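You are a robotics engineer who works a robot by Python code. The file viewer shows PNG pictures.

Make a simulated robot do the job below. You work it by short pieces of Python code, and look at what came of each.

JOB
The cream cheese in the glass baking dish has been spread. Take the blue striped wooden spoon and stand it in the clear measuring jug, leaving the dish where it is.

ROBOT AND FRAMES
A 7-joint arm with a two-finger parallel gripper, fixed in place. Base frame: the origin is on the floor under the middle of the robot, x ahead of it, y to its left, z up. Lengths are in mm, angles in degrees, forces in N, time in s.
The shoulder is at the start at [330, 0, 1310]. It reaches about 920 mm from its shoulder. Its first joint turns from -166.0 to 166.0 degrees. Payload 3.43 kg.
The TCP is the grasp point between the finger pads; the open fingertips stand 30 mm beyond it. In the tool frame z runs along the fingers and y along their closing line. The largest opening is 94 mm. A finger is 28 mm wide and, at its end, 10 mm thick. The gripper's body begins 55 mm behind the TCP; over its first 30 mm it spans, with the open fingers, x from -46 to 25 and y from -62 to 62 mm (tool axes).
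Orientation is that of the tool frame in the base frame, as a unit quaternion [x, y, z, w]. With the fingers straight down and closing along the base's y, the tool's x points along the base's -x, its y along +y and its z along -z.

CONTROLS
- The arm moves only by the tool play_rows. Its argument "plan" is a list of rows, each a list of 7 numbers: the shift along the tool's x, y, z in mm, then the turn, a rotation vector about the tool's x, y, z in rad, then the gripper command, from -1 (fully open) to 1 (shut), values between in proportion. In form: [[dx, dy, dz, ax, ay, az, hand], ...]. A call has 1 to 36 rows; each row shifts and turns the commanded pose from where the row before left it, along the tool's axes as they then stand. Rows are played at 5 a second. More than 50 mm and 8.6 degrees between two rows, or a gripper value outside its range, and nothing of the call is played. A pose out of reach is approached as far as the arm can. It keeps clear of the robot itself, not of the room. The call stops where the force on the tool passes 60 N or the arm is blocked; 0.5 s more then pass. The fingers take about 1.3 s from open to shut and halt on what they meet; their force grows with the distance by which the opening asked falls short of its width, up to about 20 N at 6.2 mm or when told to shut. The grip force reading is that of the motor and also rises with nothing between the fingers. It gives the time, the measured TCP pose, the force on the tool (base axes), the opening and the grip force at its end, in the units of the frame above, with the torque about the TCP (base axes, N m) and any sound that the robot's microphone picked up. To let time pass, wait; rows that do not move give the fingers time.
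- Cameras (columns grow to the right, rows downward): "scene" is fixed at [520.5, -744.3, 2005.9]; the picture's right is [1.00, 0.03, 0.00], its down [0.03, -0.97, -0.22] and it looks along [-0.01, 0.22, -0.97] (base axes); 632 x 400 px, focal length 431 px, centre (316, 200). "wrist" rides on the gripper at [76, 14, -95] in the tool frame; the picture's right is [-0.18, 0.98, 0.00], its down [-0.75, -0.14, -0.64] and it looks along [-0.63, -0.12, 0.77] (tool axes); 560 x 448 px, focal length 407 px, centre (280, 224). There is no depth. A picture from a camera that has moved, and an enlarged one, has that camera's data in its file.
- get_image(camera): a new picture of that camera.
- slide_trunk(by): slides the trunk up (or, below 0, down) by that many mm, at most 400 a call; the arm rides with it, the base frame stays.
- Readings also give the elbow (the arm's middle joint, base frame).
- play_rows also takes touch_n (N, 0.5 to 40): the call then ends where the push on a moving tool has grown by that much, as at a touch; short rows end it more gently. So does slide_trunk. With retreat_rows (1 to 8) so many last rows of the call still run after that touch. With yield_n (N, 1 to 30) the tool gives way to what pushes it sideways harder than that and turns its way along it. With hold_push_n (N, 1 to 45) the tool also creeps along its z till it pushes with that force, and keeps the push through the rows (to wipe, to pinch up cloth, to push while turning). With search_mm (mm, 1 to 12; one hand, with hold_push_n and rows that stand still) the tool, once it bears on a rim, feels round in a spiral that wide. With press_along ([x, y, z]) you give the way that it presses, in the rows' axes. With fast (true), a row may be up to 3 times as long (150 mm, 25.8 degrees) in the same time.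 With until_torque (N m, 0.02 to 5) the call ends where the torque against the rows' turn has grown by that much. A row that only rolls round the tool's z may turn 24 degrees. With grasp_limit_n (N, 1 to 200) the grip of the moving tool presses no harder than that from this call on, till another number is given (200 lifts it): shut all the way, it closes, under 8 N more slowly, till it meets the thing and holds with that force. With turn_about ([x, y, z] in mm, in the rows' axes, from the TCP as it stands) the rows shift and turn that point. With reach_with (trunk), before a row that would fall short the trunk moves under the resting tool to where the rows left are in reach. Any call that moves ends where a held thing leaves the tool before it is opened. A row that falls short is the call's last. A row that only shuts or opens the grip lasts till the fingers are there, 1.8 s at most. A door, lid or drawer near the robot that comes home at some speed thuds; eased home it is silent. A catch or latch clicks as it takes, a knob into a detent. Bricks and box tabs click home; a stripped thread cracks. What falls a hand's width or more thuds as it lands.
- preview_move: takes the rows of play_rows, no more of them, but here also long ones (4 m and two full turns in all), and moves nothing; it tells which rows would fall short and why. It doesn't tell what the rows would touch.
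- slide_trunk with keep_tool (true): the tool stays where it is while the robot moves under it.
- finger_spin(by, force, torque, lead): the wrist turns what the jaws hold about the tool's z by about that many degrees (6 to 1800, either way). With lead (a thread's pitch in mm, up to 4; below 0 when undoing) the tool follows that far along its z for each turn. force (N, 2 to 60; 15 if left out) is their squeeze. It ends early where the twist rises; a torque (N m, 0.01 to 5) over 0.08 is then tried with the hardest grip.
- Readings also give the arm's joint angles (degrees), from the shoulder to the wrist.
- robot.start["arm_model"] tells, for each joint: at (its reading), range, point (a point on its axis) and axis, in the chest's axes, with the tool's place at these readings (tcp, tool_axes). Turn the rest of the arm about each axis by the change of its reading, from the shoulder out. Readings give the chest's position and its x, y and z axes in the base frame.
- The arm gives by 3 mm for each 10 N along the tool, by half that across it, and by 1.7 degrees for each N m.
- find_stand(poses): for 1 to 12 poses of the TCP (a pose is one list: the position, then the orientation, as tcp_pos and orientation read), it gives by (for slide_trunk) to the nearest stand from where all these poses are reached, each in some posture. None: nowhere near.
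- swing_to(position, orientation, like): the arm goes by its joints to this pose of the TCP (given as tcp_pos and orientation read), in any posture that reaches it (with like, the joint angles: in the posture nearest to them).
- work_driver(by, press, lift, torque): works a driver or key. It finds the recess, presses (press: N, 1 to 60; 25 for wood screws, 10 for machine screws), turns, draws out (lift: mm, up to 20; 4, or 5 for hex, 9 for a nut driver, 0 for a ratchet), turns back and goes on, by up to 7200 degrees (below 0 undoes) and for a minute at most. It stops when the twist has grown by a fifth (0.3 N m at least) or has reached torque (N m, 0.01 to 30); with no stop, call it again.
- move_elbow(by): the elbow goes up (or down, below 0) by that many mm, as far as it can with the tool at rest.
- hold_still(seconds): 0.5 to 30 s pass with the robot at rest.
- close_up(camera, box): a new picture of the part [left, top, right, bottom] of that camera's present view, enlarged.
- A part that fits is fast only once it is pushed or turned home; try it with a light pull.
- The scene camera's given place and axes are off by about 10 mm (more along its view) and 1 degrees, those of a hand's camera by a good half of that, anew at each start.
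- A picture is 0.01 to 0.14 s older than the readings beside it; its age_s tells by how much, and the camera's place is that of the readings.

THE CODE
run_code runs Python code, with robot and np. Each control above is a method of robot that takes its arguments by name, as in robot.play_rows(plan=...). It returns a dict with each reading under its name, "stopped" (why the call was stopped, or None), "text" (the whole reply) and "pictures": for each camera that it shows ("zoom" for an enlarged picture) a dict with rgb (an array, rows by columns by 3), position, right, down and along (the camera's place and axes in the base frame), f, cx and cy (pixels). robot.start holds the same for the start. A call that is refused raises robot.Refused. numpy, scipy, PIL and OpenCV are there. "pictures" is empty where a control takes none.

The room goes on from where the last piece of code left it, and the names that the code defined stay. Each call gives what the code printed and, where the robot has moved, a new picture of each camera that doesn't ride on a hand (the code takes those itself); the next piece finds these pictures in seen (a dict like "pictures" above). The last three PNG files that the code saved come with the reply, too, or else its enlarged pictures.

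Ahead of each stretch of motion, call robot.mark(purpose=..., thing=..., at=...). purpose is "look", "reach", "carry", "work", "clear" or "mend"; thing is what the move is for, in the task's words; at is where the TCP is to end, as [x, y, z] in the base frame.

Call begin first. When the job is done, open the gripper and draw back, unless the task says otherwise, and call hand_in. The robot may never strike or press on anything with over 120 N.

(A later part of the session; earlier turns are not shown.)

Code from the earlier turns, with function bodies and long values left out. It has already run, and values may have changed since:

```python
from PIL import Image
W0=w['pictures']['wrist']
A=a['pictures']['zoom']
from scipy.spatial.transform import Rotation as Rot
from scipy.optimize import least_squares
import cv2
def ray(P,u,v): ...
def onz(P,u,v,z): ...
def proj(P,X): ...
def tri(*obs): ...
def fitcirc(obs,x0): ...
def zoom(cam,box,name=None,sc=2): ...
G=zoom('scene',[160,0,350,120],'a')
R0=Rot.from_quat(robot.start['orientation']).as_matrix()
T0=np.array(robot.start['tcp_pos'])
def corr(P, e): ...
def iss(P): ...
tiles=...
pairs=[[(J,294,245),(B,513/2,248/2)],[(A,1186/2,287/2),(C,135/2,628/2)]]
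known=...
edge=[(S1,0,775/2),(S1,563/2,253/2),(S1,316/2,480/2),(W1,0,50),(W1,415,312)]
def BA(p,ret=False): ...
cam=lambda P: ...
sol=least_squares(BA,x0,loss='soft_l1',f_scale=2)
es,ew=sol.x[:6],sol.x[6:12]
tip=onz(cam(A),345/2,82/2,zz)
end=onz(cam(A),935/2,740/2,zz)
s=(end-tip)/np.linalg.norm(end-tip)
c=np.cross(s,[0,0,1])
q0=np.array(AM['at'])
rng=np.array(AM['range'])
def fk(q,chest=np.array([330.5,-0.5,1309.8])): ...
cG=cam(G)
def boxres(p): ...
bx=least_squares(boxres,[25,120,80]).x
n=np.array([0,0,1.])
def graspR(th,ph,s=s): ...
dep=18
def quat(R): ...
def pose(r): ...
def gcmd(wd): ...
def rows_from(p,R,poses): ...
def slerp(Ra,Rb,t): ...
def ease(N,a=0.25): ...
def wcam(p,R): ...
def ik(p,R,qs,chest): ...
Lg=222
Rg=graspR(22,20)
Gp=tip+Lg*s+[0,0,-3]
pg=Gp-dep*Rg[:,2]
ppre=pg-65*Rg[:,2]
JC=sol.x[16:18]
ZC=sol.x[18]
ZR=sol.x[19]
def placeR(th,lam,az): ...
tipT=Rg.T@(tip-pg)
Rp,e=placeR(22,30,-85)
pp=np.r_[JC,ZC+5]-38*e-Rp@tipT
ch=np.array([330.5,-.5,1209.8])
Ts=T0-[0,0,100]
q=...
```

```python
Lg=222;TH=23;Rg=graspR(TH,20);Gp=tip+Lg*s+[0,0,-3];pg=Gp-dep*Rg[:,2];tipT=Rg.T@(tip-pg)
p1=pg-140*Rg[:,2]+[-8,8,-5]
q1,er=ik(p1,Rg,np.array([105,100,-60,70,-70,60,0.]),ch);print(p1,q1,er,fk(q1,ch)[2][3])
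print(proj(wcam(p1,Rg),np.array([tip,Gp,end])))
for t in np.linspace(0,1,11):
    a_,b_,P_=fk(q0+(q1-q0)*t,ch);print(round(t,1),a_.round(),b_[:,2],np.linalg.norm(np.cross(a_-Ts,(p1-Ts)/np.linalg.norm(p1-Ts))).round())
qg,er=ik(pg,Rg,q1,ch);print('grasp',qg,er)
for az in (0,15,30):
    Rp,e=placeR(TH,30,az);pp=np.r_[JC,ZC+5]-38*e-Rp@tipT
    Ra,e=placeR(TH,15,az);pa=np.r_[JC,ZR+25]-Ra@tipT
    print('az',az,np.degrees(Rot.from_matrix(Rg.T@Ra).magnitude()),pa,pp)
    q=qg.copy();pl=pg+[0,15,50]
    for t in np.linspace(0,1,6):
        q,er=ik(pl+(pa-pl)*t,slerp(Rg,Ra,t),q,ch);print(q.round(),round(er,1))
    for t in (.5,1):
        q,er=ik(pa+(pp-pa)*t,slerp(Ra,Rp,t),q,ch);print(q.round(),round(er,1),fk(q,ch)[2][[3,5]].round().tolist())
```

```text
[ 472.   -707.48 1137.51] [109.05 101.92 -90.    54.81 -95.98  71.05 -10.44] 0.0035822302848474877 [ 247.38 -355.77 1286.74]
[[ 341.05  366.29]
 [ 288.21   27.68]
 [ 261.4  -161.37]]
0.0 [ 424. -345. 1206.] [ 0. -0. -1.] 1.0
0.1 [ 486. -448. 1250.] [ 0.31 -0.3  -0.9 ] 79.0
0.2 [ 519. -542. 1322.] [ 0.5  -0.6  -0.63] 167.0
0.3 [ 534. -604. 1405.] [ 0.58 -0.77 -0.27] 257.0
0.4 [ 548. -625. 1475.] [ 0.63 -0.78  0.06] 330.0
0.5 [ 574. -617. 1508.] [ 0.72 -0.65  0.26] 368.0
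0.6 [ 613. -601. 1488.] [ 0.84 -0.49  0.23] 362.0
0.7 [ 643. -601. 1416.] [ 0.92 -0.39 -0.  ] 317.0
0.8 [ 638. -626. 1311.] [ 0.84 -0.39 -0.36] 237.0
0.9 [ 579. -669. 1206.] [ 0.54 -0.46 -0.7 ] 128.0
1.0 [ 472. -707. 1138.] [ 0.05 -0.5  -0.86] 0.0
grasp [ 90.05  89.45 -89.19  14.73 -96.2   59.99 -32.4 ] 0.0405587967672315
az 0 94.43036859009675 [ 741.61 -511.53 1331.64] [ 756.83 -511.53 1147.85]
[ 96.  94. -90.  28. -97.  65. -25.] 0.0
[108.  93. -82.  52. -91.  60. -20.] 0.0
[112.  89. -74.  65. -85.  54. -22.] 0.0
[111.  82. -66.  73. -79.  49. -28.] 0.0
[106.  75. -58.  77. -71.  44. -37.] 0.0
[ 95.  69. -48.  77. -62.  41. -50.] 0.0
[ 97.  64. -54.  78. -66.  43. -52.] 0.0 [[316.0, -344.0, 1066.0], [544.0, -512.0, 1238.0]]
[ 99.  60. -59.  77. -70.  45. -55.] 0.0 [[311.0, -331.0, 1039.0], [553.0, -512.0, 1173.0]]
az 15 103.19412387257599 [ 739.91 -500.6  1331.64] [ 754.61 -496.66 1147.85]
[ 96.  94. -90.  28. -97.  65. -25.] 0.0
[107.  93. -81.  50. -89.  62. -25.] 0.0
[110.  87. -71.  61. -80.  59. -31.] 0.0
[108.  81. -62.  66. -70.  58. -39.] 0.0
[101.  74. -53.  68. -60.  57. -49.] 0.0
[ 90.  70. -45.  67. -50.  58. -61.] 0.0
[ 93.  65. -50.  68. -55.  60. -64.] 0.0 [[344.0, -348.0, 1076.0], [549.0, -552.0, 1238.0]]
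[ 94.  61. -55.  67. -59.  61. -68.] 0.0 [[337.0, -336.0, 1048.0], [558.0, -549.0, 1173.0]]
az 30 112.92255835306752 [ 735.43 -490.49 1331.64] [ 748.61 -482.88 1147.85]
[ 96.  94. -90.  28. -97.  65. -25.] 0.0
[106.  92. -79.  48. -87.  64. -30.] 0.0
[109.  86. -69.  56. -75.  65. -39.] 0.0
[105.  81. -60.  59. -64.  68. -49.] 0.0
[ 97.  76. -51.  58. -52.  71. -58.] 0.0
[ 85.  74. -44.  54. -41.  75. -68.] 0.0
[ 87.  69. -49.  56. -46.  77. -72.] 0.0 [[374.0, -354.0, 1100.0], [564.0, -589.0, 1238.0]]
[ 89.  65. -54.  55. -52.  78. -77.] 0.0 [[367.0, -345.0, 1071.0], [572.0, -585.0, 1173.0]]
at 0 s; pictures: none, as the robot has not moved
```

```python
def Rz(a): return Rot.from_euler('z',a,degrees=True).as_matrix()
def approachR(Rg,ty,tt):
    # Rg = tilt * yaw * R0 ; yaw taken clockwise
    ax=np.cross(-n,Rg[:,2]);an=np.arcsin(np.linalg.norm(ax));rv=ax/np.linalg.norm(ax)*an
    Y=Rot.from_rotvec(-rv).as_matrix()@Rg@R0.T;yaw=np.degrees(np.arctan2(Y[1,0],Y[0,0]))-360
    return Rot.from_rotvec(rv*tt).as_matrix()@Rz(yaw*ty)@R0
def full(Lg,TH,PH,az,show=False):
    Rg=graspR(TH,PH);Gp=tip+Lg*s+[0,0,-3];pg=Gp-dep*Rg[:,2];tipT=Rg.T@(tip-pg)
    p1=pg-70*Rg[:,2]
    ps=[(T0+(p1-T0)*t,approachR(Rg,t,t),0) for t in np.linspace(.1,1,10)]+[(pg-35*Rg[:,2],Rg,0),(pg,Rg,0),(pg+[0,0,40],Rg,0)]
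    Rp,e=placeR(TH,30,az);pp=np.r_[JC,ZC+5]-38*e-Rp@tipT
    Ra,e=placeR(TH,15,az);pa=np.r_[JC,ZR+25]-Ra@tipT
    pl=pg+[0,0,40]
    ps+=[(pl+(pa-pl)*t,slerp(Rg,Ra,t),0) for t in np.linspace(.125,1,8)]+[(pa+(pp-pa)*t,slerp(Ra,Rp,t),0) for t in (.5,1)]+[(pp-70*Rp[:,2]+[0,0,30],Rp,0)]
    print(Lg,TH,PH,az,robot.preview_move(plan=rows_from(T0,R0,ps))['text'])
    if show:
        q=q0.copy()
        for p,R,_ in ps:
            q,er=ik(p,R,q,np.array([330.5,-.5,1309.8]));print(q.round(),round(er,1))
full(222,24,20,0,True)
for a_ in [(222,24,20,15),(222,24,20,30),(222,22,20,15),(222,27,20,15),(222,22,25,15),(222,28,15,15)]: full(*a_)
```

```text
222 24 20 0 every row is in reach
[ 134.  103.  -64.  129.  113. -100.   23.] 0.0
[132. 103. -71. 126. 105. -96.  41.] 0.0
[130. 102. -77. 122.  98. -92.  60.] 0.0
[128. 100. -82. 117.  91. -89.  79.] 0.0
[125.  97. -85. 112.  84. -87.  98.] 0.0
[122.  93. -87. 105.  77. -85. 117.] 0.0
[119.  89. -88.  98.  70. -82. 135.] 0.0
[115.  85. -87.  89.  64. -79. 153.] 0.0
[110.  81. -86.  79.  58. -75. 169.] 0.0
[ 96.  65. -54.  62.  32. -80. 172.] 0.0
[ 93.  66. -55.  51.  33. -73. 170.] 0.0
[ 87.  69. -56.  36.  37. -63. 167.] 0.0
[ 89.  71. -55.  41.  37. -69. 167.] 0.0
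[ 96.  65. -51.  64.  39. -74. 169.] 0.0
[ 99.  61. -47.  77.  44. -75. 168.] 0.0
[100.  57. -44.  86.  50. -74. 168.] 0.0
[ 99.  55. -41.  93.  56. -71. 167.] 0.0
[ 98.  52. -38.  98.  63. -67. 165.] 0.0
[ 95.  51. -35. 101.  69. -62. 162.] 0.0
[ 92.  49. -33. 102.  77. -57. 158.] 0.0
[ 87.  49. -29. 102.  85. -52. 152.] 0.0
[ 89.  44. -33. 101.  83. -55. 146.] 0.0
[ 89.  39. -37.  96.  80. -57. 140.] 0.0
[ 97.  39. -35. 105.  83. -65. 145.] 0.0
222 24 20 15 every row is in reach
222 24 20 30 every row is in reach
222 22 20 15 every row is in reach
222 27 20 15 every row is in reach
222 22 25 15 every row is in reach
222 28 15 15 every row is in reach
at 0 s; pictures: scene
```

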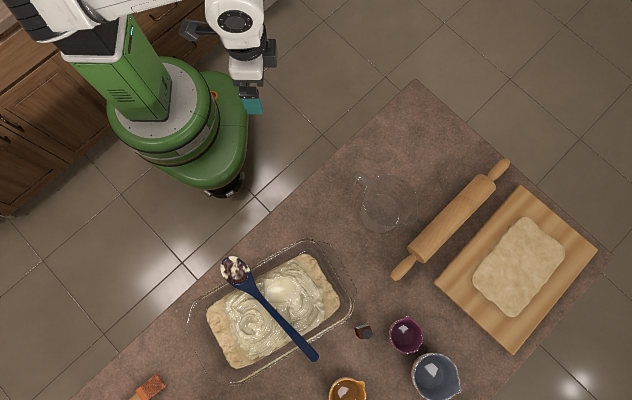

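```python
Lg=222;TH=23;PH=20;Rg=graspR(TH,PH);Gp=tip+Lg*s+[0,0,-3];pg=Gp-dep*Rg[:,2]
ppre=pg-45*Rg[:,2]; ctrl=ppre-130*Rg[:,2]
bez=lambda t:(1-t)**2*T0+2*t*(1-t)*ctrl+t*t*ppre
ts=np.linspace(0,1,400);pts=np.array([bez(t) for t in ts]);al=np.r_[0,np.cumsum(np.linalg.norm(np.diff(pts,axis=0),axis=1))]
path=lambda u:bez(np.interp(u*al[-1],al,ts));print(al[-1])
ch=np.array([330.5,-.5,1309.8]);q=q0.copy()
for u in np.linspace(.05,1,20):
    p=path(u);R=approachR(Rg,u,u);q,er=ik(p,R,q,ch)
    print(round(u,2),p.round(),q.round(),proj(wcam(p,R),np.array([tip,Gp,end])).round().tolist())
```

```text
495.4203479702998
0.05 [ 427. -368. 1298.] [ 134.  103.  -61.  130.  118. -103.   14.] [[-39.0, 9.0], [-24.0, 197.0], [-22.0, 246.0]]
0.1 [ 431. -391. 1289.] [ 133.  103.  -65.  128.  114. -100.   22.] [[10.0, 51.0], [50.0, 226.0], [58.0, 272.0]]
0.15 [ 434. -414. 1280.] [133. 104. -68. 126. 110. -98.  30.] [[52.0, 79.0], [114.0, 243.0], [128.0, 286.0]]
0.2 [ 438. -436. 1270.] [131. 104. -71. 123. 106. -96.  39.] [[86.0, 97.0], [171.0, 250.0], [191.0, 290.0]]
0.25 [ 441. -459. 1261.] [130. 104. -74. 121. 103. -94.  48.] [[113.0, 107.0], [221.0, 250.0], [248.0, 287.0]]
0.3 [ 445. -481. 1251.] [129. 104. -77. 118.  99. -92.  57.] [[134.0, 113.0], [267.0, 242.0], [301.0, 277.0]]
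0.35 [ 448. -504. 1241.] [127. 103. -80. 115.  96. -91.  67.] [[148.0, 116.0], [308.0, 228.0], [349.0, 260.0]]
0.4 [ 451. -526. 1231.] [126. 102. -82. 112.  93. -89.  76.] [[155.0, 119.0], [343.0, 209.0], [394.0, 236.0]]
0.45 [ 455. -548. 1220.] [124. 101. -84. 109.  90. -88.  85.] [[157.0, 125.0], [373.0, 185.0], [435.0, 204.0]]
0.5 [ 458. -570. 1209.] [122. 100. -86. 105.  86. -86.  95.] [[155.0, 134.0], [396.0, 157.0], [470.0, 166.0]]
0.55 [ 461. -592. 1197.] [121.  98. -87. 102.  83. -85. 104.] [[149.0, 149.0], [411.0, 126.0], [498.0, 122.0]]
0.6 [ 464. -613. 1185.] [119.  96. -88.  98.  80. -83. 113.] [[143.0, 172.0], [417.0, 96.0], [518.0, 71.0]]
0.65 [ 467. -635. 1173.] [117.  95. -89.  94.  77. -81. 122.] [[140.0, 202.0], [414.0, 68.0], [526.0, 17.0]]
0.7 [ 470. -655. 1160.] [115.  93. -90.  90.  74. -80. 131.] [[141.0, 239.0], [402.0, 46.0], [520.0, -37.0]]
0.75 [ 473. -676. 1146.] [113.  90. -90.  85.  71. -78. 140.] [[151.0, 281.0], [382.0, 33.0], [499.0, -87.0]]
0.8 [ 476. -696. 1132.] [111.  88. -90.  80.  68. -76. 149.] [[169.0, 328.0], [358.0, 32.0], [463.0, -126.0]]
0.85 [ 479. -715. 1116.] [108.  86. -90.  75.  65. -74. 158.] [[197.0, 376.0], [333.0, 42.0], [416.0, -150.0]]
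0.9 [ 481. -733. 1099.] [106.  84. -89.  69.  63. -71. 167.] [[237.0, 427.0], [312.0, 64.0], [363.0, -158.0]]
0.95 [ 483. -749. 1081.] [102.  77. -80.  63.  53. -72. 172.] [[290.0, 480.0], [298.0, 94.0], [307.0, -150.0]]
1.0 [ 485. -763. 1060.] [ 94.  67. -58.  54.  35. -75. 172.] [[360.0, 537.0], [293.0, 126.0], [254.0, -134.0]]
at 0 s; pictures: none, as the robot has not moved
```

```python
robot.mark(purpose='reach',thing='blue striped wooden spoon',at=pg.round().tolist())
ps=[(path(.6*u),approachR(Rg,.6*u,.6*u),gcmd(94-40*u)) for u in ease(21,.2)]
r=robot.play_rows(plan=rows_from(T0,R0,ps));print(r['text'],ps[-1][0]);r1=r
W2=robot.get_image(camera='wrist')['pictures']['wrist']
Image.fromarray(W2['rgb']).resize((1120,896),Image.LANCZOS).save('a.png')
W2a=zoom('wrist',[100,40,330,224],'b');W2b=zoom('wrist',[320,10,550,194],'w')
print(proj(cam(W2),np.array([tip,Gp,end]))*2)
```

```text
time_s: 4.7
tcp_pos: [465.1, -612.9, 1186.7]
orientation: [0.905, 0.394, -0.05, 0.15]
ft_force: [0.4, -0.3, 0.4]
ft_torque: [0.01, 0.03, 0.01]
gripper_width: 55.0
grip_force: 0.0
joint angles: [118.8, 99.9, -91.5, 98.1, 83.1, -79.5, 114.0]
elbow: [185.5, -339.5, 1374.6]
joints allow a turn about the tool's z of: [60.0, -280.0]
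trunk travel left (down, up): [-505.0, 105.0]
chest position: [331.2, -0.2, 1309.4]
chest axes: [[1.0, 0.0, -0.0001], [0.0, 1.0, 0.0001], [0.0001, -0.0001, 1.0]] [ 464.4 -613.3 1185.5]
[[ 297.6   342.22]
 [ 844.67  188.23]
 [1045.62  138.55]]
at 5 s; pictures: scene, a.png, b.png, w.png
```

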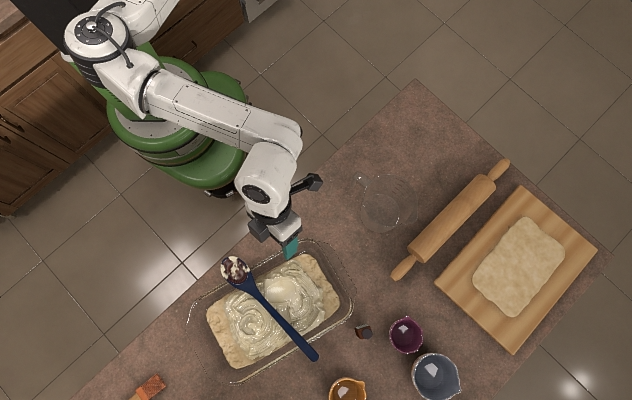

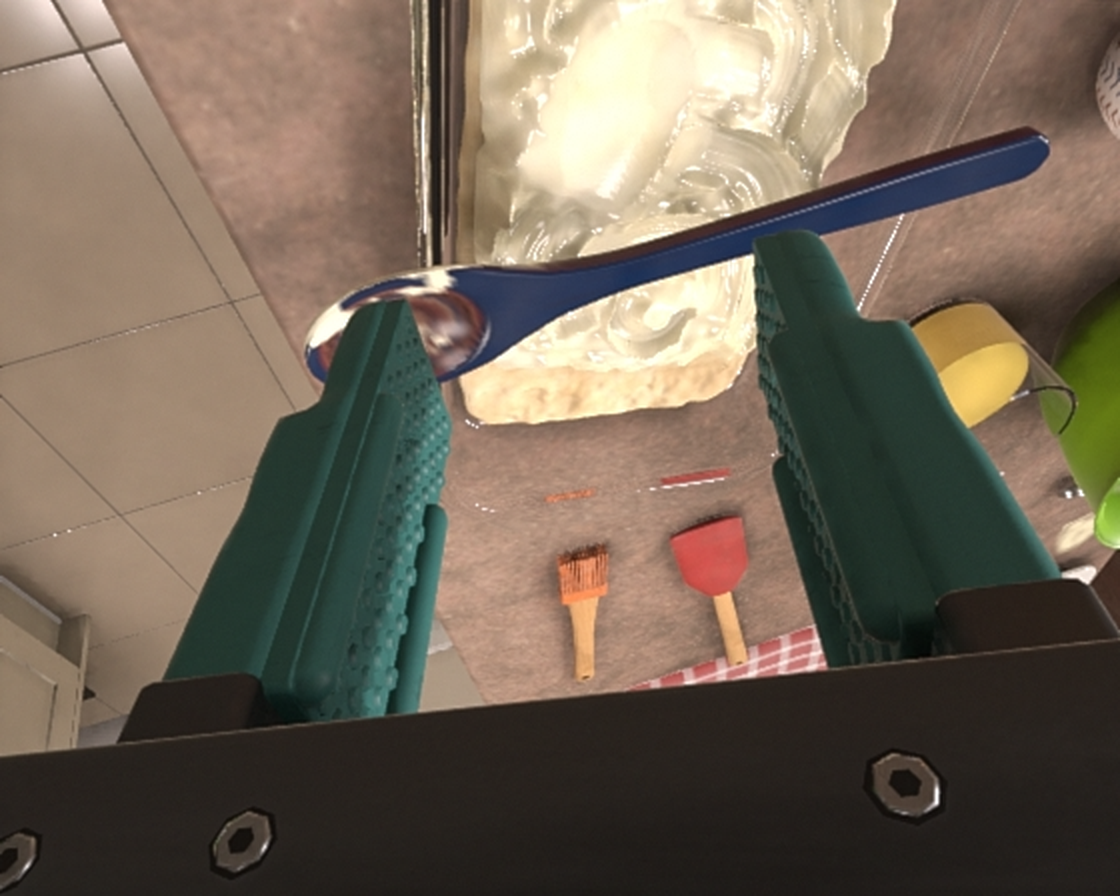

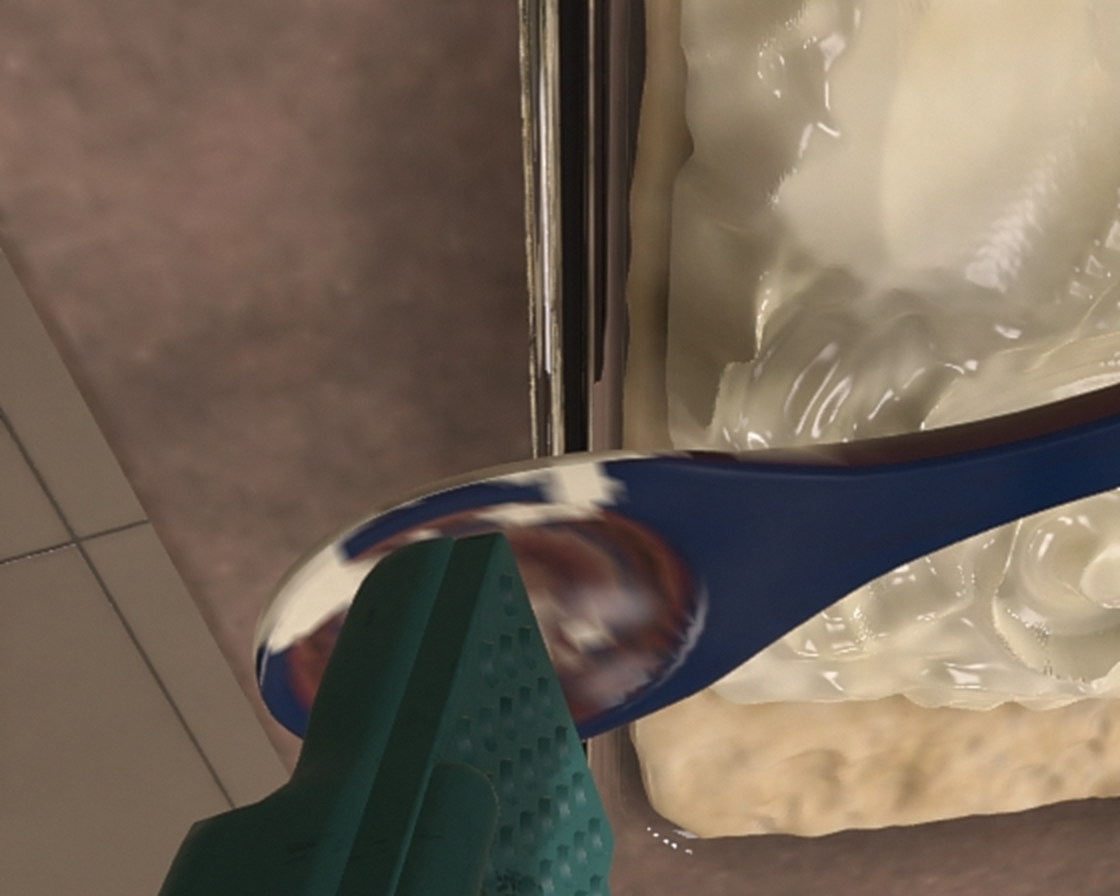

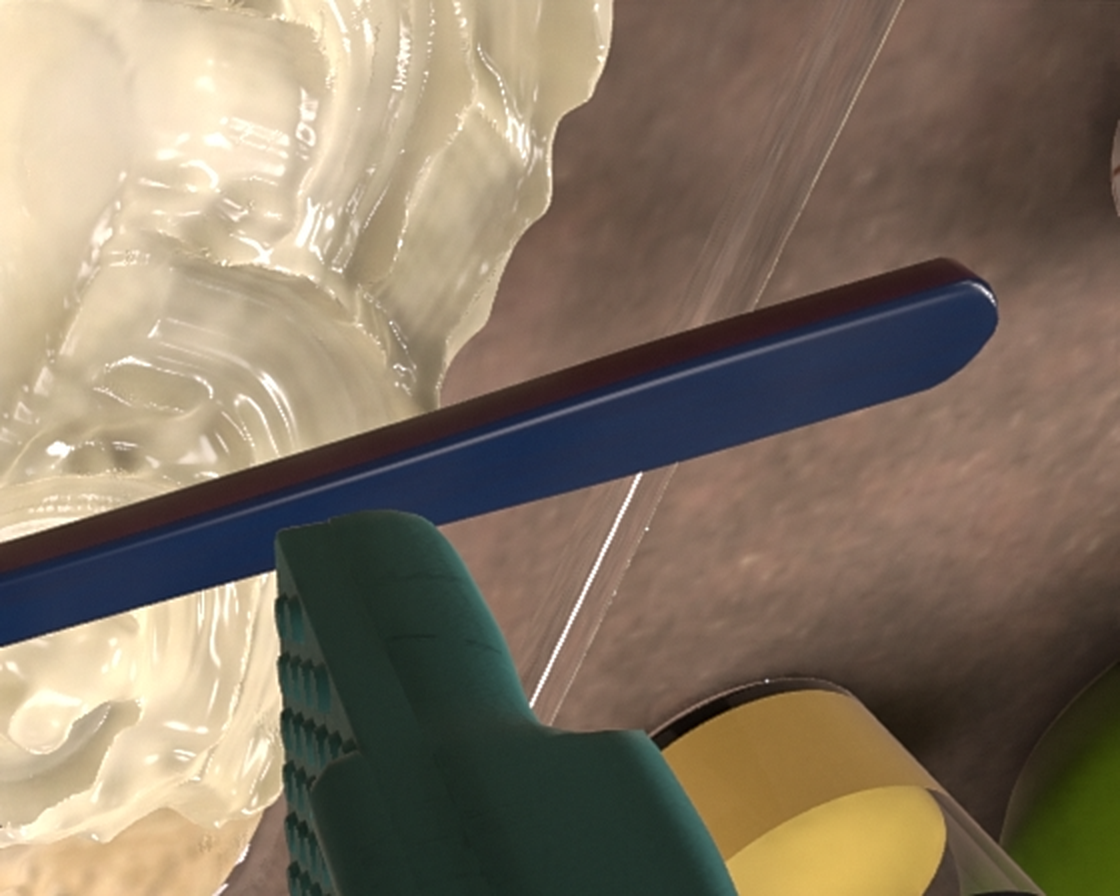

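```python
for uv in [(84,49),(232,301),(122,515)]:
    X=onz(cam(W2),uv[0]/2,uv[1]/2,0);ox,oy,pi_,an=sol.x[12:16];d=X[:2]-[ox,oy]
    print(X,d@[np.cos(an),np.sin(an)]/pi_,d@[np.sin(an),-np.cos(an)]/pi_)
A2=zoom('scene',[212,248,262,298],'a');A3=zoom('scene',[268,312,328,368],'b');G2=zoom('scene',[240,165,335,265],'w')
T1,R1=pose(r1)
for X in ([14,27.5+9,29],[-14,27.5+9,29]): print(proj(cam(G2),T1+R1@X)*2)
print(tri((cam(A),935/2,740/2),(cam(W2b),998/2,315/2)))
print('swirl',tri((cam(A),530/2,560/2),(cam(W2b),35/2,765/2)))
print('groove',tri((cam(A),742/2,365/2),(cam(W2b),95/2,262/2)))
print('stain',tri((cam(A),365/2,76/2),(cam(W2a),265/2,648/2)),tri((cam(A),425/2,84/2),(cam(W2a),338/2,543/2)))
```

```text
[ -65.61 -575.08    0.  ] -3.0122255845739625 0.019831109864064927
[-382.41 -894.8     0.  ] -4.004068984069417 0.022136580261456925
[-1019.09  -900.39     0.  ] -5.002591088370196 -0.963501375788463
[706.01 690.38]
[623.37 767.6 ]
(array([ 546.6, -855. , 1014.8]), [1.0, 1.0])
swirl (array([ 393.5, -796.8,  981.9]), [10.6, 10.6])
groove (array([ 471.4, -731.4,  981.4]), [5.1, 5.1])
stain (array([ 341.9, -634.8, 1021.9]), [0.0, 0.0]) (array([ 362.8, -636.8, 1020. ]), [0.3, 0.3])
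at 5 s; pictures: a.png, b.png, w.png
```

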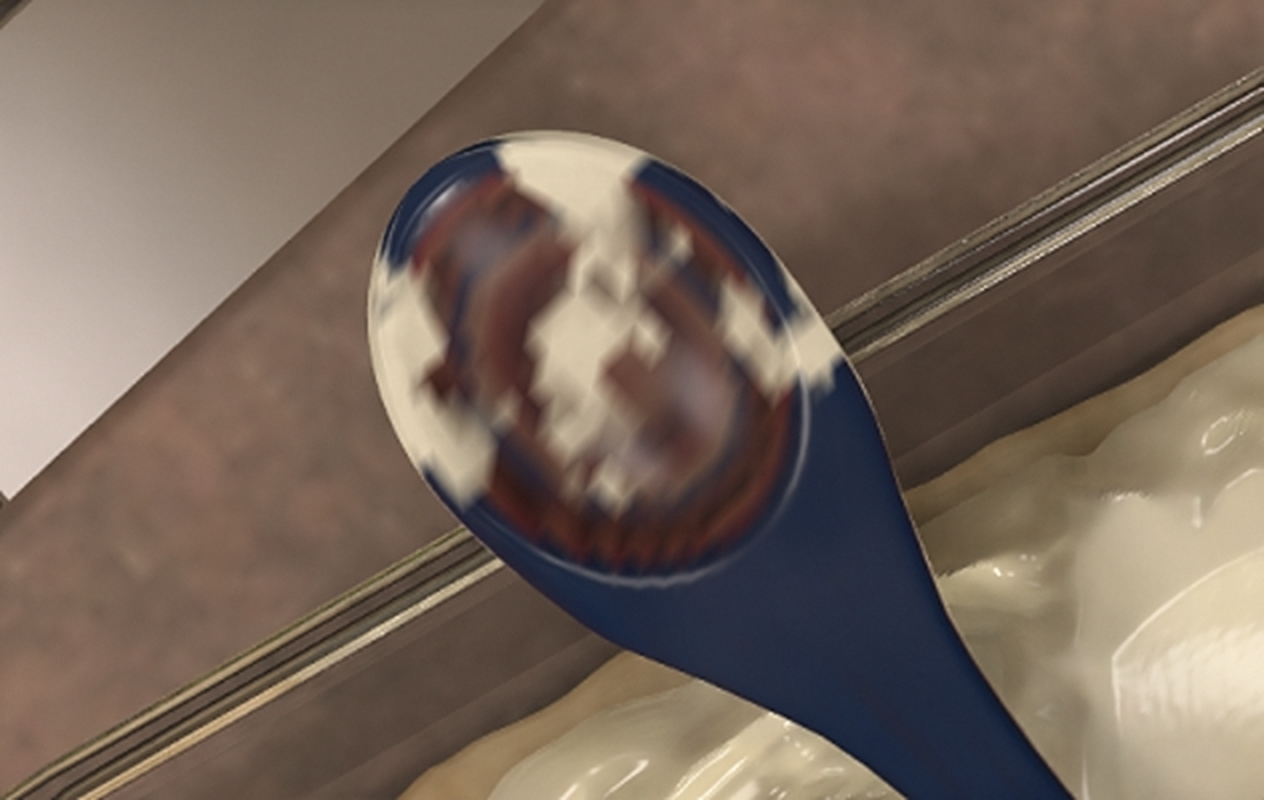

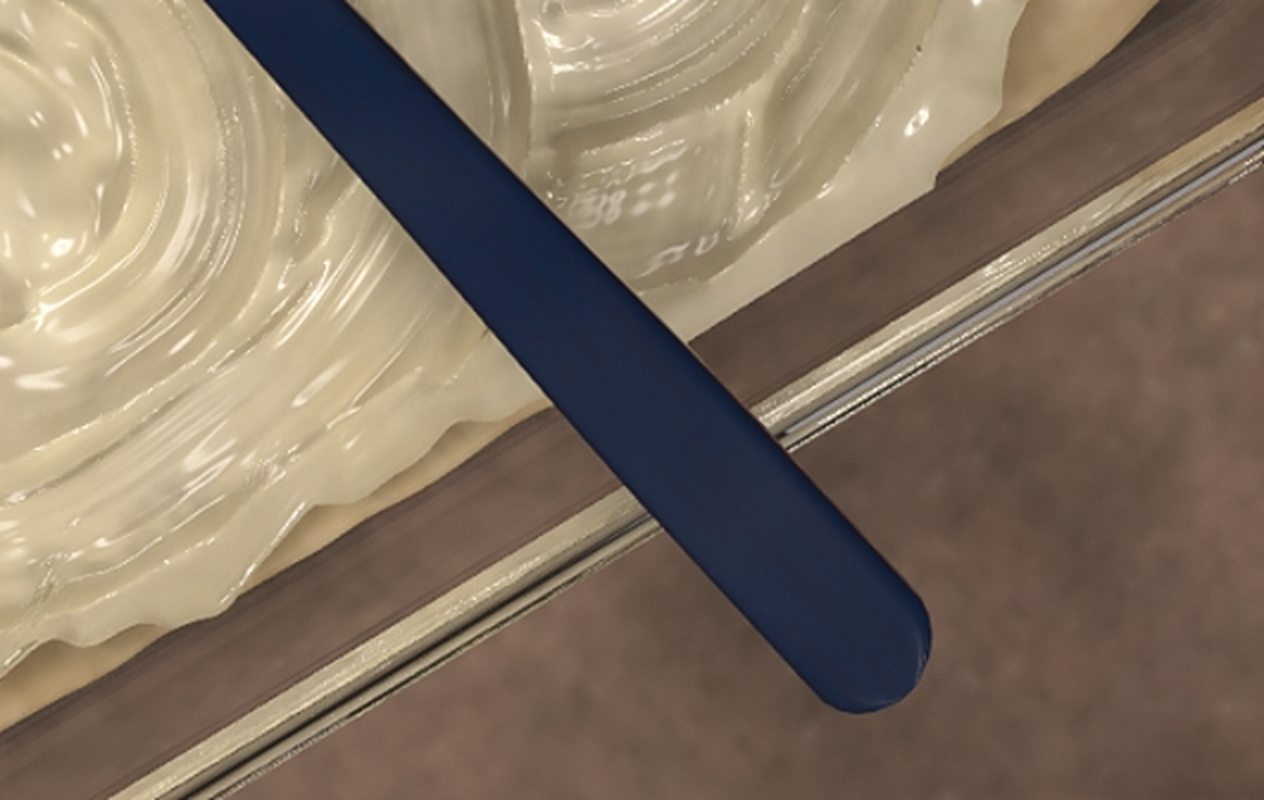

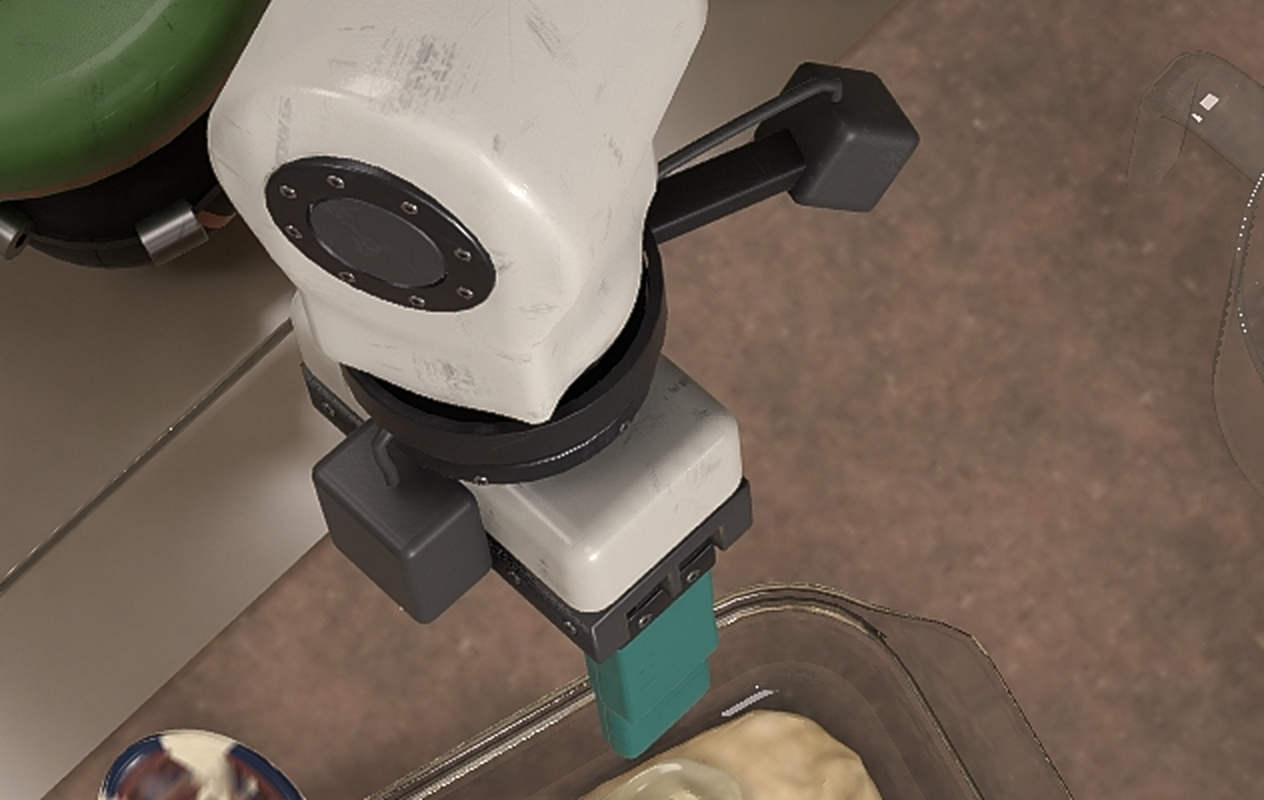

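```python
tiles+=[(W2a,76/2,541/2,-3,0),(W2,116,301/2,-4,0),(W2,61,515/2,-5,-1)]
edge+=[(W2a,0,245/2),(W2a,288/2,778/2),(W2,244,350),(A2,0,530/2),(A2,545/2,0)][:3]
pairs+=[[(A2,497/2,146/2),(W2a,265/2,646/2)],[(A2,646/2,160/2),(W2a,336/2,542/2)],[(A2,843/2,358/2),(W2a,604/2,463/2)],[(A2,908/2,690/2),(W2b,996/2,322/2)]]
known+=[(G2,708/2,688/2,T1+R1@[14,36.5,29],3),(G2,628/2,759/2,T1+R1@[-14,36.5,29],3)]
x1=np.r_[sol.x,np.concatenate([tri(*[(cam(P),a,b) for P,a,b in o])[0] for o in pairs[2:]])]
sol=least_squares(BA,x1,loss='soft_l1',f_scale=2);print(sol.x,np.abs(sol.fun).max());es,ew=sol.x[:6],sol.x[6:12]
print(np.sqrt(np.diag(np.linalg.inv(sol.jac.T@sol.jac)))[16:22])
JC=sol.x[16:18];ZC=sol.x[18];ZR=sol.x[19]
def plane(P,a,b):
    o,d1=ray(P,a[0]/2,a[1]/2);_,d2=ray(P,b[0]/2,b[1]/2);nn=np.cross(d1,d2);return o,nn/np.linalg.norm(nn)
def hit(P,a,pl):
    o,d=ray(P,a[0]/2,a[1]/2);return o+d*((pl[0]-o)@pl[1])/(d@pl[1])
pn=plane(cam(A3),(350,0),(770,425));pf=plane(cam(A3),(207,0),(620,485))
for nm,pl,L_ in (('near top',pn,[(300,490),(700,358)]),('far top',pf,[(0,642),(270,572),(640,472)]),('near bottom',pn,[(0,545),(440,408),(760,302)])):
    for a_ in L_:
        X=hit(cam(W2b),a_,pl);print(nm,X,round((X-tip)@s,1),round((X-tip)@c,1))
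for a_ in [(620,490),(200,745),(770,410),(1100,210)]:
    X=onz(cam(A3),a_[0]/2,a_[1]/2,1006);print('rim inner',round((X-tip)@s,1),round((X-tip)@c,1))
```

```text
[  27.43  -32.19   14.97   -1.18   -0.49    1.09   -0.68    1.04    9.66    1.2    -1.91   -0.82  850.86  341.89  444.13    0.78  690.11 -519.32
  947.35 1095.16   48.57   57.61  663.2   450.01  688.36 -520.95  950.62  624.36 -707.85 1010.06  331.29 -636.81 1004.31  352.38 -638.52 1001.74
  382.77 -666.98 1001.9   530.98 -711.01 1120.9 ] 361.9059283359287
[1.78 1.78 2.34 1.7  0.58 0.6 ]
near top [ 459.35 -766.87 1001.65] 182.5 1.0
near top [ 510.86 -815.44  998.17] 253.3 -1.9
far top [ 411.6  -741.74  999.57] 131.2 17.5
far top [ 444.55 -777.41  998.08] 179.7 18.9
far top [ 491.61 -828.57  994.71] 249.2 21.1
near bottom [ 423.42 -734.74  991.57] 134.4 4.2
near bottom [ 480.11 -787.89  989.99] 212.1 0.8
near bottom [ 522.64 -828.02  986.89] 270.5 -1.5
rim inner 252.9 20.3
rim inner 235.9 92.3
rim inner 260.2 -4.6
rim inner 273.9 -62.1
at 5 s; pictures: none, as the robot has not moved
```

```python
pairs[-1]=[(A3,908/2,690/2),(W2b,996/2,322/2)]
x1[-3:]=[546,-855,1014]
sol=least_squares(BA,x1,loss='soft_l1',f_scale=2);print(sol.x,np.abs(sol.fun).max());es,ew=sol.x[:6],sol.x[6:12]
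print(np.sqrt(np.diag(np.linalg.inv(sol.jac.T@sol.jac)))[16:22])
JC=sol.x[16:18];ZC=sol.x[18];ZR=sol.x[19]
pn=plane(cam(A3),(350,0),(770,425));pf=plane(cam(A3),(207,0),(620,485))
for nm,pl,L_ in (('near top',pn,[(300,490),(700,358)]),('far top',pf,[(0,642),(270,572),(640,472)]),('near bottom',pn,[(0,545),(440,408),(760,302)])):
    for a_ in L_:
        X=hit(cam(W2b),a_,pl);print(nm,X,round((X-tip)@s,1),round((X-tip)@c,1))
for a_ in [(620,490),(200,745),(770,410),(1100,210)]:
    X=onz(cam(A3),a_[0]/2,a_[1]/2,1006);print('rim inner',round((X-tip)@s,1),round((X-tip)@c,1))
print(onz(cam(A2),425/2,172/2,1019))
```

```text
[  22.77  -33.89   15.35   -1.3    -0.25    1.19   -0.15    0.51    9.26    1.01   -2.11   -0.7   857.06  338.49  444.13    0.78  689.33 -520.36
  949.68 1096.73   48.51   57.65  663.64  450.15  687.86 -522.11  952.62  623.22 -708.44 1012.03  330.59 -636.64 1003.9   351.65 -638.41 1001.18
  381.98 -667.   1001.39  541.04 -860.46  999.29] 367.12965911424067
[1.77 1.81 2.34 1.71 0.59 0.6 ]
near top [ 458.51 -767.33 1001.38] 182.3 1.9
near top [ 509.91 -816.07  997.98] 253.1 -0.7
far top [ 410.74 -741.97  999.31] 130.7 18.3
far top [ 443.64 -777.79  997.88] 179.4 19.8
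far top [ 490.57 -829.1   994.6 ] 248.9 22.2
near bottom [ 422.61 -735.01  991.28] 134.1 4.9
near bottom [ 479.22 -788.38  989.78] 211.8 1.8
near bottom [ 521.62 -828.63  986.76] 270.2 -0.3
rim inner 252.2 21.4
rim inner 235.0 93.3
rim inner 259.6 -3.4
rim inner 273.4 -61.0
[ 324.62 -642.5  1019.  ]
at 5 s; pictures: none, as the robot has not moved
```

```python
tiles[-3]=(W2a,76/2,541/2,-4,0);tiles[-2]=(W2,42,24.5,-3,0)
sol=least_squares(BA,x1,loss='soft_l1',f_scale=2);print(sol.x,np.abs(sol.fun).max());es,ew=sol.x[:6],sol.x[6:12]
print(np.sqrt(np.diag(np.linalg.inv(sol.jac.T@sol.jac)))[16:22])
JC=sol.x[16:18];ZC=sol.x[18];ZR=sol.x[19]
pn=plane(cam(A3),(350,0),(770,425));pf=plane(cam(A3),(207,0),(620,485))
for nm,pl,L_ in (('near top',pn,[(300,490),(700,358)]),('far top',pf,[(0,642),(270,572),(640,472)]),('near bottom',pn,[(0,545),(440,408),(760,302)])):
    for a_ in L_:
        X=hit(cam(W2b),a_,pl);print(nm,X,round((X-tip)@s,1),round((X-tip)@c,1))
for a_ in [(620,490),(200,745),(770,410),(1100,210)]:
    X=onz(cam(A3),a_[0]/2,a_[1]/2,1006);print('rim inner',round((X-tip)@s,1),round((X-tip)@c,1))
print(onz(cam(A2),425/2,172/2,1019))
```

```text
[  10.12  -14.95    4.47    0.09    0.83    0.92   -4.88   -1.92    7.82   -0.05   -0.49    0.04  894.16  392.07  453.07    0.78  697.97 -514.45
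  950.95 1096.58   49.13   58.49  664.87  467.53  698.51 -513.9   951.82  632.76 -704.19 1004.88  340.07 -635.2  1018.75  361.04 -636.73 1017.43
  390.47 -664.36 1018.23  544.34 -855.61 1014.36] 2.2807357635511494
[1.2  1.29 1.52 1.23 0.49 0.5 ]
near top [ 462.73 -759.96 1019.73] 180.0 -6.3
near top [ 511.9  -806.25 1017.89] 247.4 -9.0
far top [ 417.24 -736.14 1017.1 ] 131.1 9.6
far top [ 448.68 -770.1  1016.77] 177.4 10.9
far top [ 493.61 -818.79 1015.2 ] 243.6 12.8
near bottom [ 428.78 -729.04 1010.12] 134.1 -3.7
near bottom [ 482.65 -779.57 1010.05] 207.9 -6.8
near bottom [ 523.12 -817.69 1008.35] 263.5 -9.1
rim inner 254.8 14.4
rim inner 237.6 86.2
rim inner 262.3 -10.4
rim inner 276.2 -68.1
[ 330.33 -639.24 1019.  ]
at 5 s; pictures: none, as the robot has not moved
```

```python
s0,c0,tip0=s.copy(),c.copy(),tip.copy()
Gp=tip0+222*s0+2.1*c0;Gp[2]=1013.2
tipW=np.array([330.5,-639,1016.5]);sv=(Gp-tipW)/np.linalg.norm(Gp-tipW)
TH,PH,dep=23,18,16
Rg=graspR(TH,PH,sv);pg=Gp-dep*Rg[:,2];tipT=Rg.T@(tipW-pg)
mdir=(Rg[:,2]-sv*(Rg[:,2]@sv));mdir/=np.linalg.norm(mdir)
adir=mdir+.5*Rg[:,2];adir/=np.linalg.norm(adir)
ppre=pg-42*adir
def curve(P_):
    P_=np.array(P_,float);ts=np.linspace(0,1,300);from scipy.special import comb;k=len(P_)-1
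    pts=sum(comb(k,i)*((1-ts)**(k-i)*ts**i)[:,None]*P_[i] for i in range(k+1))
    al=np.r_[0,np.cumsum(np.linalg.norm(np.diff(pts,axis=0),axis=1))]
    return lambda u:np.array([np.interp(u*al[-1],al,pts[:,i]) for i in range(3)])
cv=curve([T1,ppre-60*adir,ppre])
ps=[(cv(u),slerp(R1,Rg,u),gcmd(54-17*u)) for u in ease(15,.22)]
Rp,e=placeR(TH,30,15);pp=np.r_[JC,ZC+5]-38*e-Rp@tipT
Ra,e=placeR(TH,15,15);pa=np.r_[JC,ZR+25]-Ra@tipT;pl=pg+[0,0,40]
rest=[(pg,Rg,0),(pl,Rg,0)]+[(pl+(pa-pl)*t,slerp(Rg,Ra,t),0) for t in np.linspace(.125,1,8)]+[(pp,Rp,0)]
tx=robot.preview_move(plan=rows_from(T1,R1,ps+rest))['text'];print(tx,pg,ppre)
rows=rows_from(T1,R1,ps);print(np.degrees(np.linalg.norm(np.array(rows)[:,3:6],axis=1)).max())
if tx.startswith('every'):
    robot.mark(purpose='reach',thing='blue striped wooden spoon',at=pg.round().tolist())
    r2=robot.play_rows(plan=rows);print(r2['text']);T2,R2=pose(r2);print(np.degrees(Rot.from_matrix(R2.T@Rg).as_rotvec()))
    W3=robot.get_image(camera='wrist')['pictures']['wrist']
    im=cv2.resize(W3['rgb'],None,fx=2,fy=2,interpolation=cv2.INTER_CUBIC)
    for L,hw in [(-85,6.7),(-42,7.5),(0,8.7),(22,9.6)]:
        for sg in (-1,1): cv2.circle(im,tuple((proj(cam(W3),Gp+L*sv+sg*hw*c0+[0,0,3.3])*2).astype(int).tolist()),4,(255,0,0),-1)
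    Image.fromarray(im).save('a.png')
```

```text
every row is in reach [ 485.12 -788.37 1027.3 ] [ 490.74 -775.77 1066.97]
7.598984099085187
time_s: 8.2
tcp_pos: [492.5, -773.8, 1064.6]
orientation: [0.908, -0.342, 0.118, 0.211]
ft_force: [0.6, 0.1, -1.0]
ft_torque: [0.02, -0.02, 0.03]
gripper_width: 37.8
grip_force: 0.2
joint angles: [92.9, 74.6, -68.6, 45.5, 49.5, -69.6, 172.3]
elbow: [347.3, -361.5, 1222.3]
joints allow a turn about the tool's z of: [0.0, -350.0]
trunk travel left (down, up): [-505.0, 105.0]
chest position: [331.2, -0.2, 1309.1]
chest axes: [[1.0, 0.0, -0.0001], [0.0, 1.0, 0.0001], [0.0001, -0.0001, 1.0]]
[-0.43 -0.07  0.03]
at 8 s; pictures: scene, a.png
```

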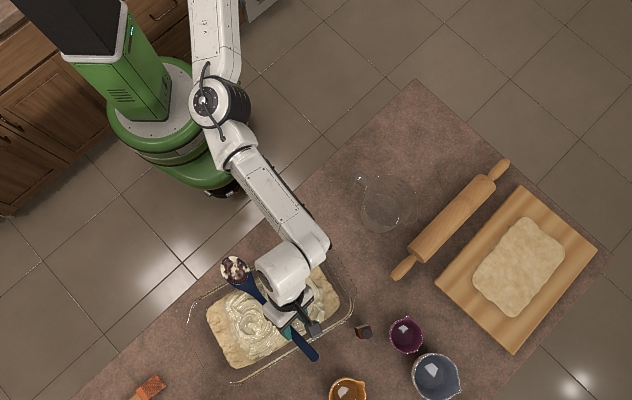

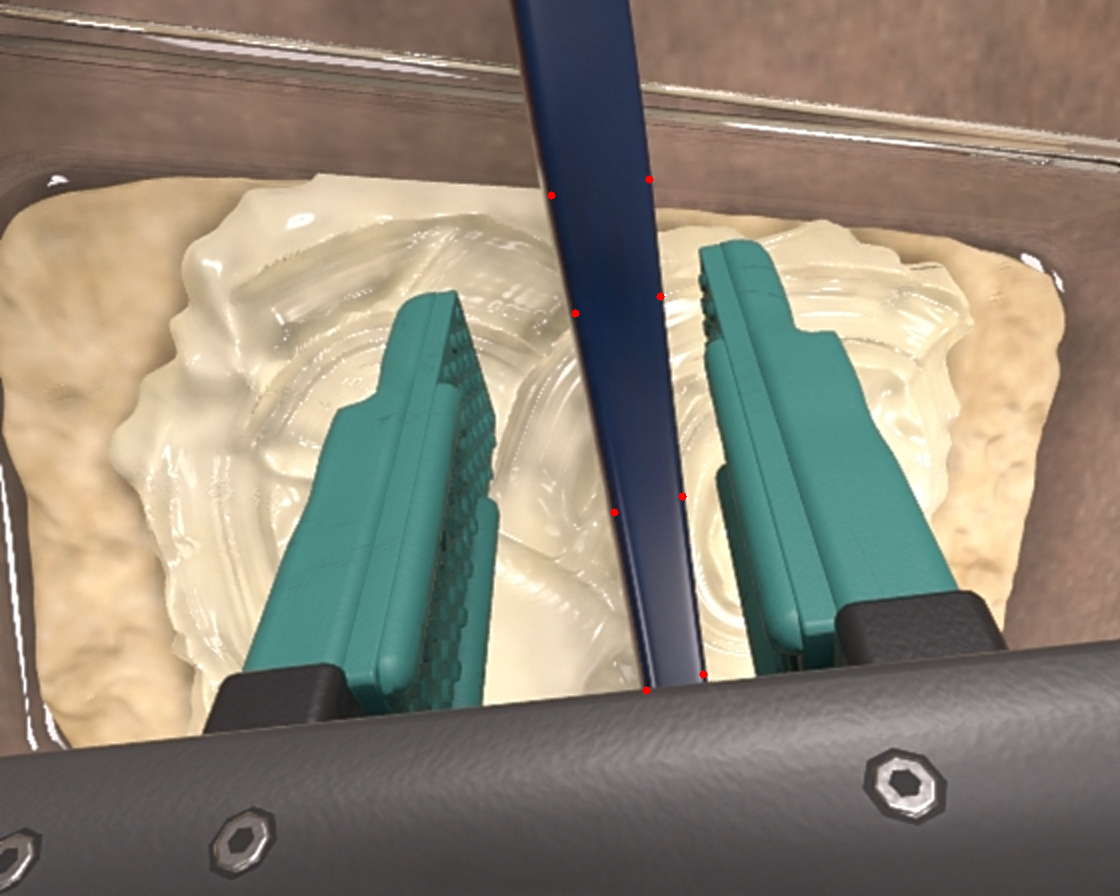

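```python
base=(T2+ppre)/2
ps=[(base+(pg-base)*u,Rg,gcmd(37)) for u in ease(5,.35)]
r3=robot.play_rows(plan=rows_from(base,slerp(R2,Rg,.5),ps));print(r3['text']);T3,R3=pose(r3)
err=Rg.T@(pg-T3);print('err tool',err,np.degrees(Rot.from_matrix(R3.T@Rg).as_rotvec()))
if r3['stopped'] is None and np.linalg.norm(err)<4 and np.linalg.norm(r3['ft_force'])<4:
    r4=robot.play_rows(plan=[[0,0,0,0,0,0,1]]);print(r4['text']);T4,R4=pose(r4)
W4=robot.get_image(camera='wrist')['pictures']['wrist']
im=cv2.resize(W4['rgb'],None,fx=2,fy=2,interpolation=cv2.INTER_CUBIC)
for L,hw in [(-85,6.7),(-42,7.5),(0,8.7),(22,9.6)]:
    for sg in (-1,1): cv2.circle(im,tuple((proj(cam(W4),Gp+L*sv+sg*hw*c0+[0,0,3.3])*2).astype(int).tolist()),4,(255,0,0),-1)
Image.fromarray(im).save('a.png')
Z4=zoom('scene',[205,245,335,370],'b')
```

```text
time_s: 9.5
tcp_pos: [484.4, -787.6, 1026.4]
orientation: [0.907, -0.342, 0.118, 0.215]
ft_force: [-0.1, -0.7, -1.5]
ft_torque: [-0.02, 0.0, -0.03]
gripper_width: 37.8
grip_force: 0.0
joint angles: [87.0, 75.0, -69.1, 30.2, 52.5, -61.1, 165.7]
elbow: [385.5, -359.7, 1223.4]
joints allow a turn about the tool's z of: [10.0, -340.0]
trunk travel left (down, up): [-505.0, 105.0]
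chest position: [331.2, -0.2, 1309.1]
chest axes: [[1.0, 0.0, -0.0001], [0.0, 1.0, 0.0002], [0.0001, -0.0002, 1.0]]
err tool [ 1.29  0.31 -0.39] [ 0.01 -0.24  0.05]
time_s: 10.5
tcp_pos: [484.7, -787.8, 1026.4]
orientation: [0.907, -0.341, 0.119, 0.215]
ft_force: [-0.5, -0.9, -0.2]
mean force: [0.07, -0.11, 0.03]
ft_torque: [0.0, -0.02, 0.0]
gripper_width: 19.7
grip_force: 20.0
joint angles: [86.8, 75.1, -69.1, 29.9, 52.6, -61.0, 165.6]
elbow: [383.0, -361.0, 1227.7]
joints allow a turn about the tool's z of: [10.0, -340.0]
trunk travel left (down, up): [-505.0, 105.0]
chest position: [331.3, -0.2, 1309.1]
chest axes: [[1.0, 0.0, -0.0001], [0.0, 1.0, 0.0001], [0.0001, -0.0001, 1.0]]
at 11 s; pictures: scene, a.png, b.png
```

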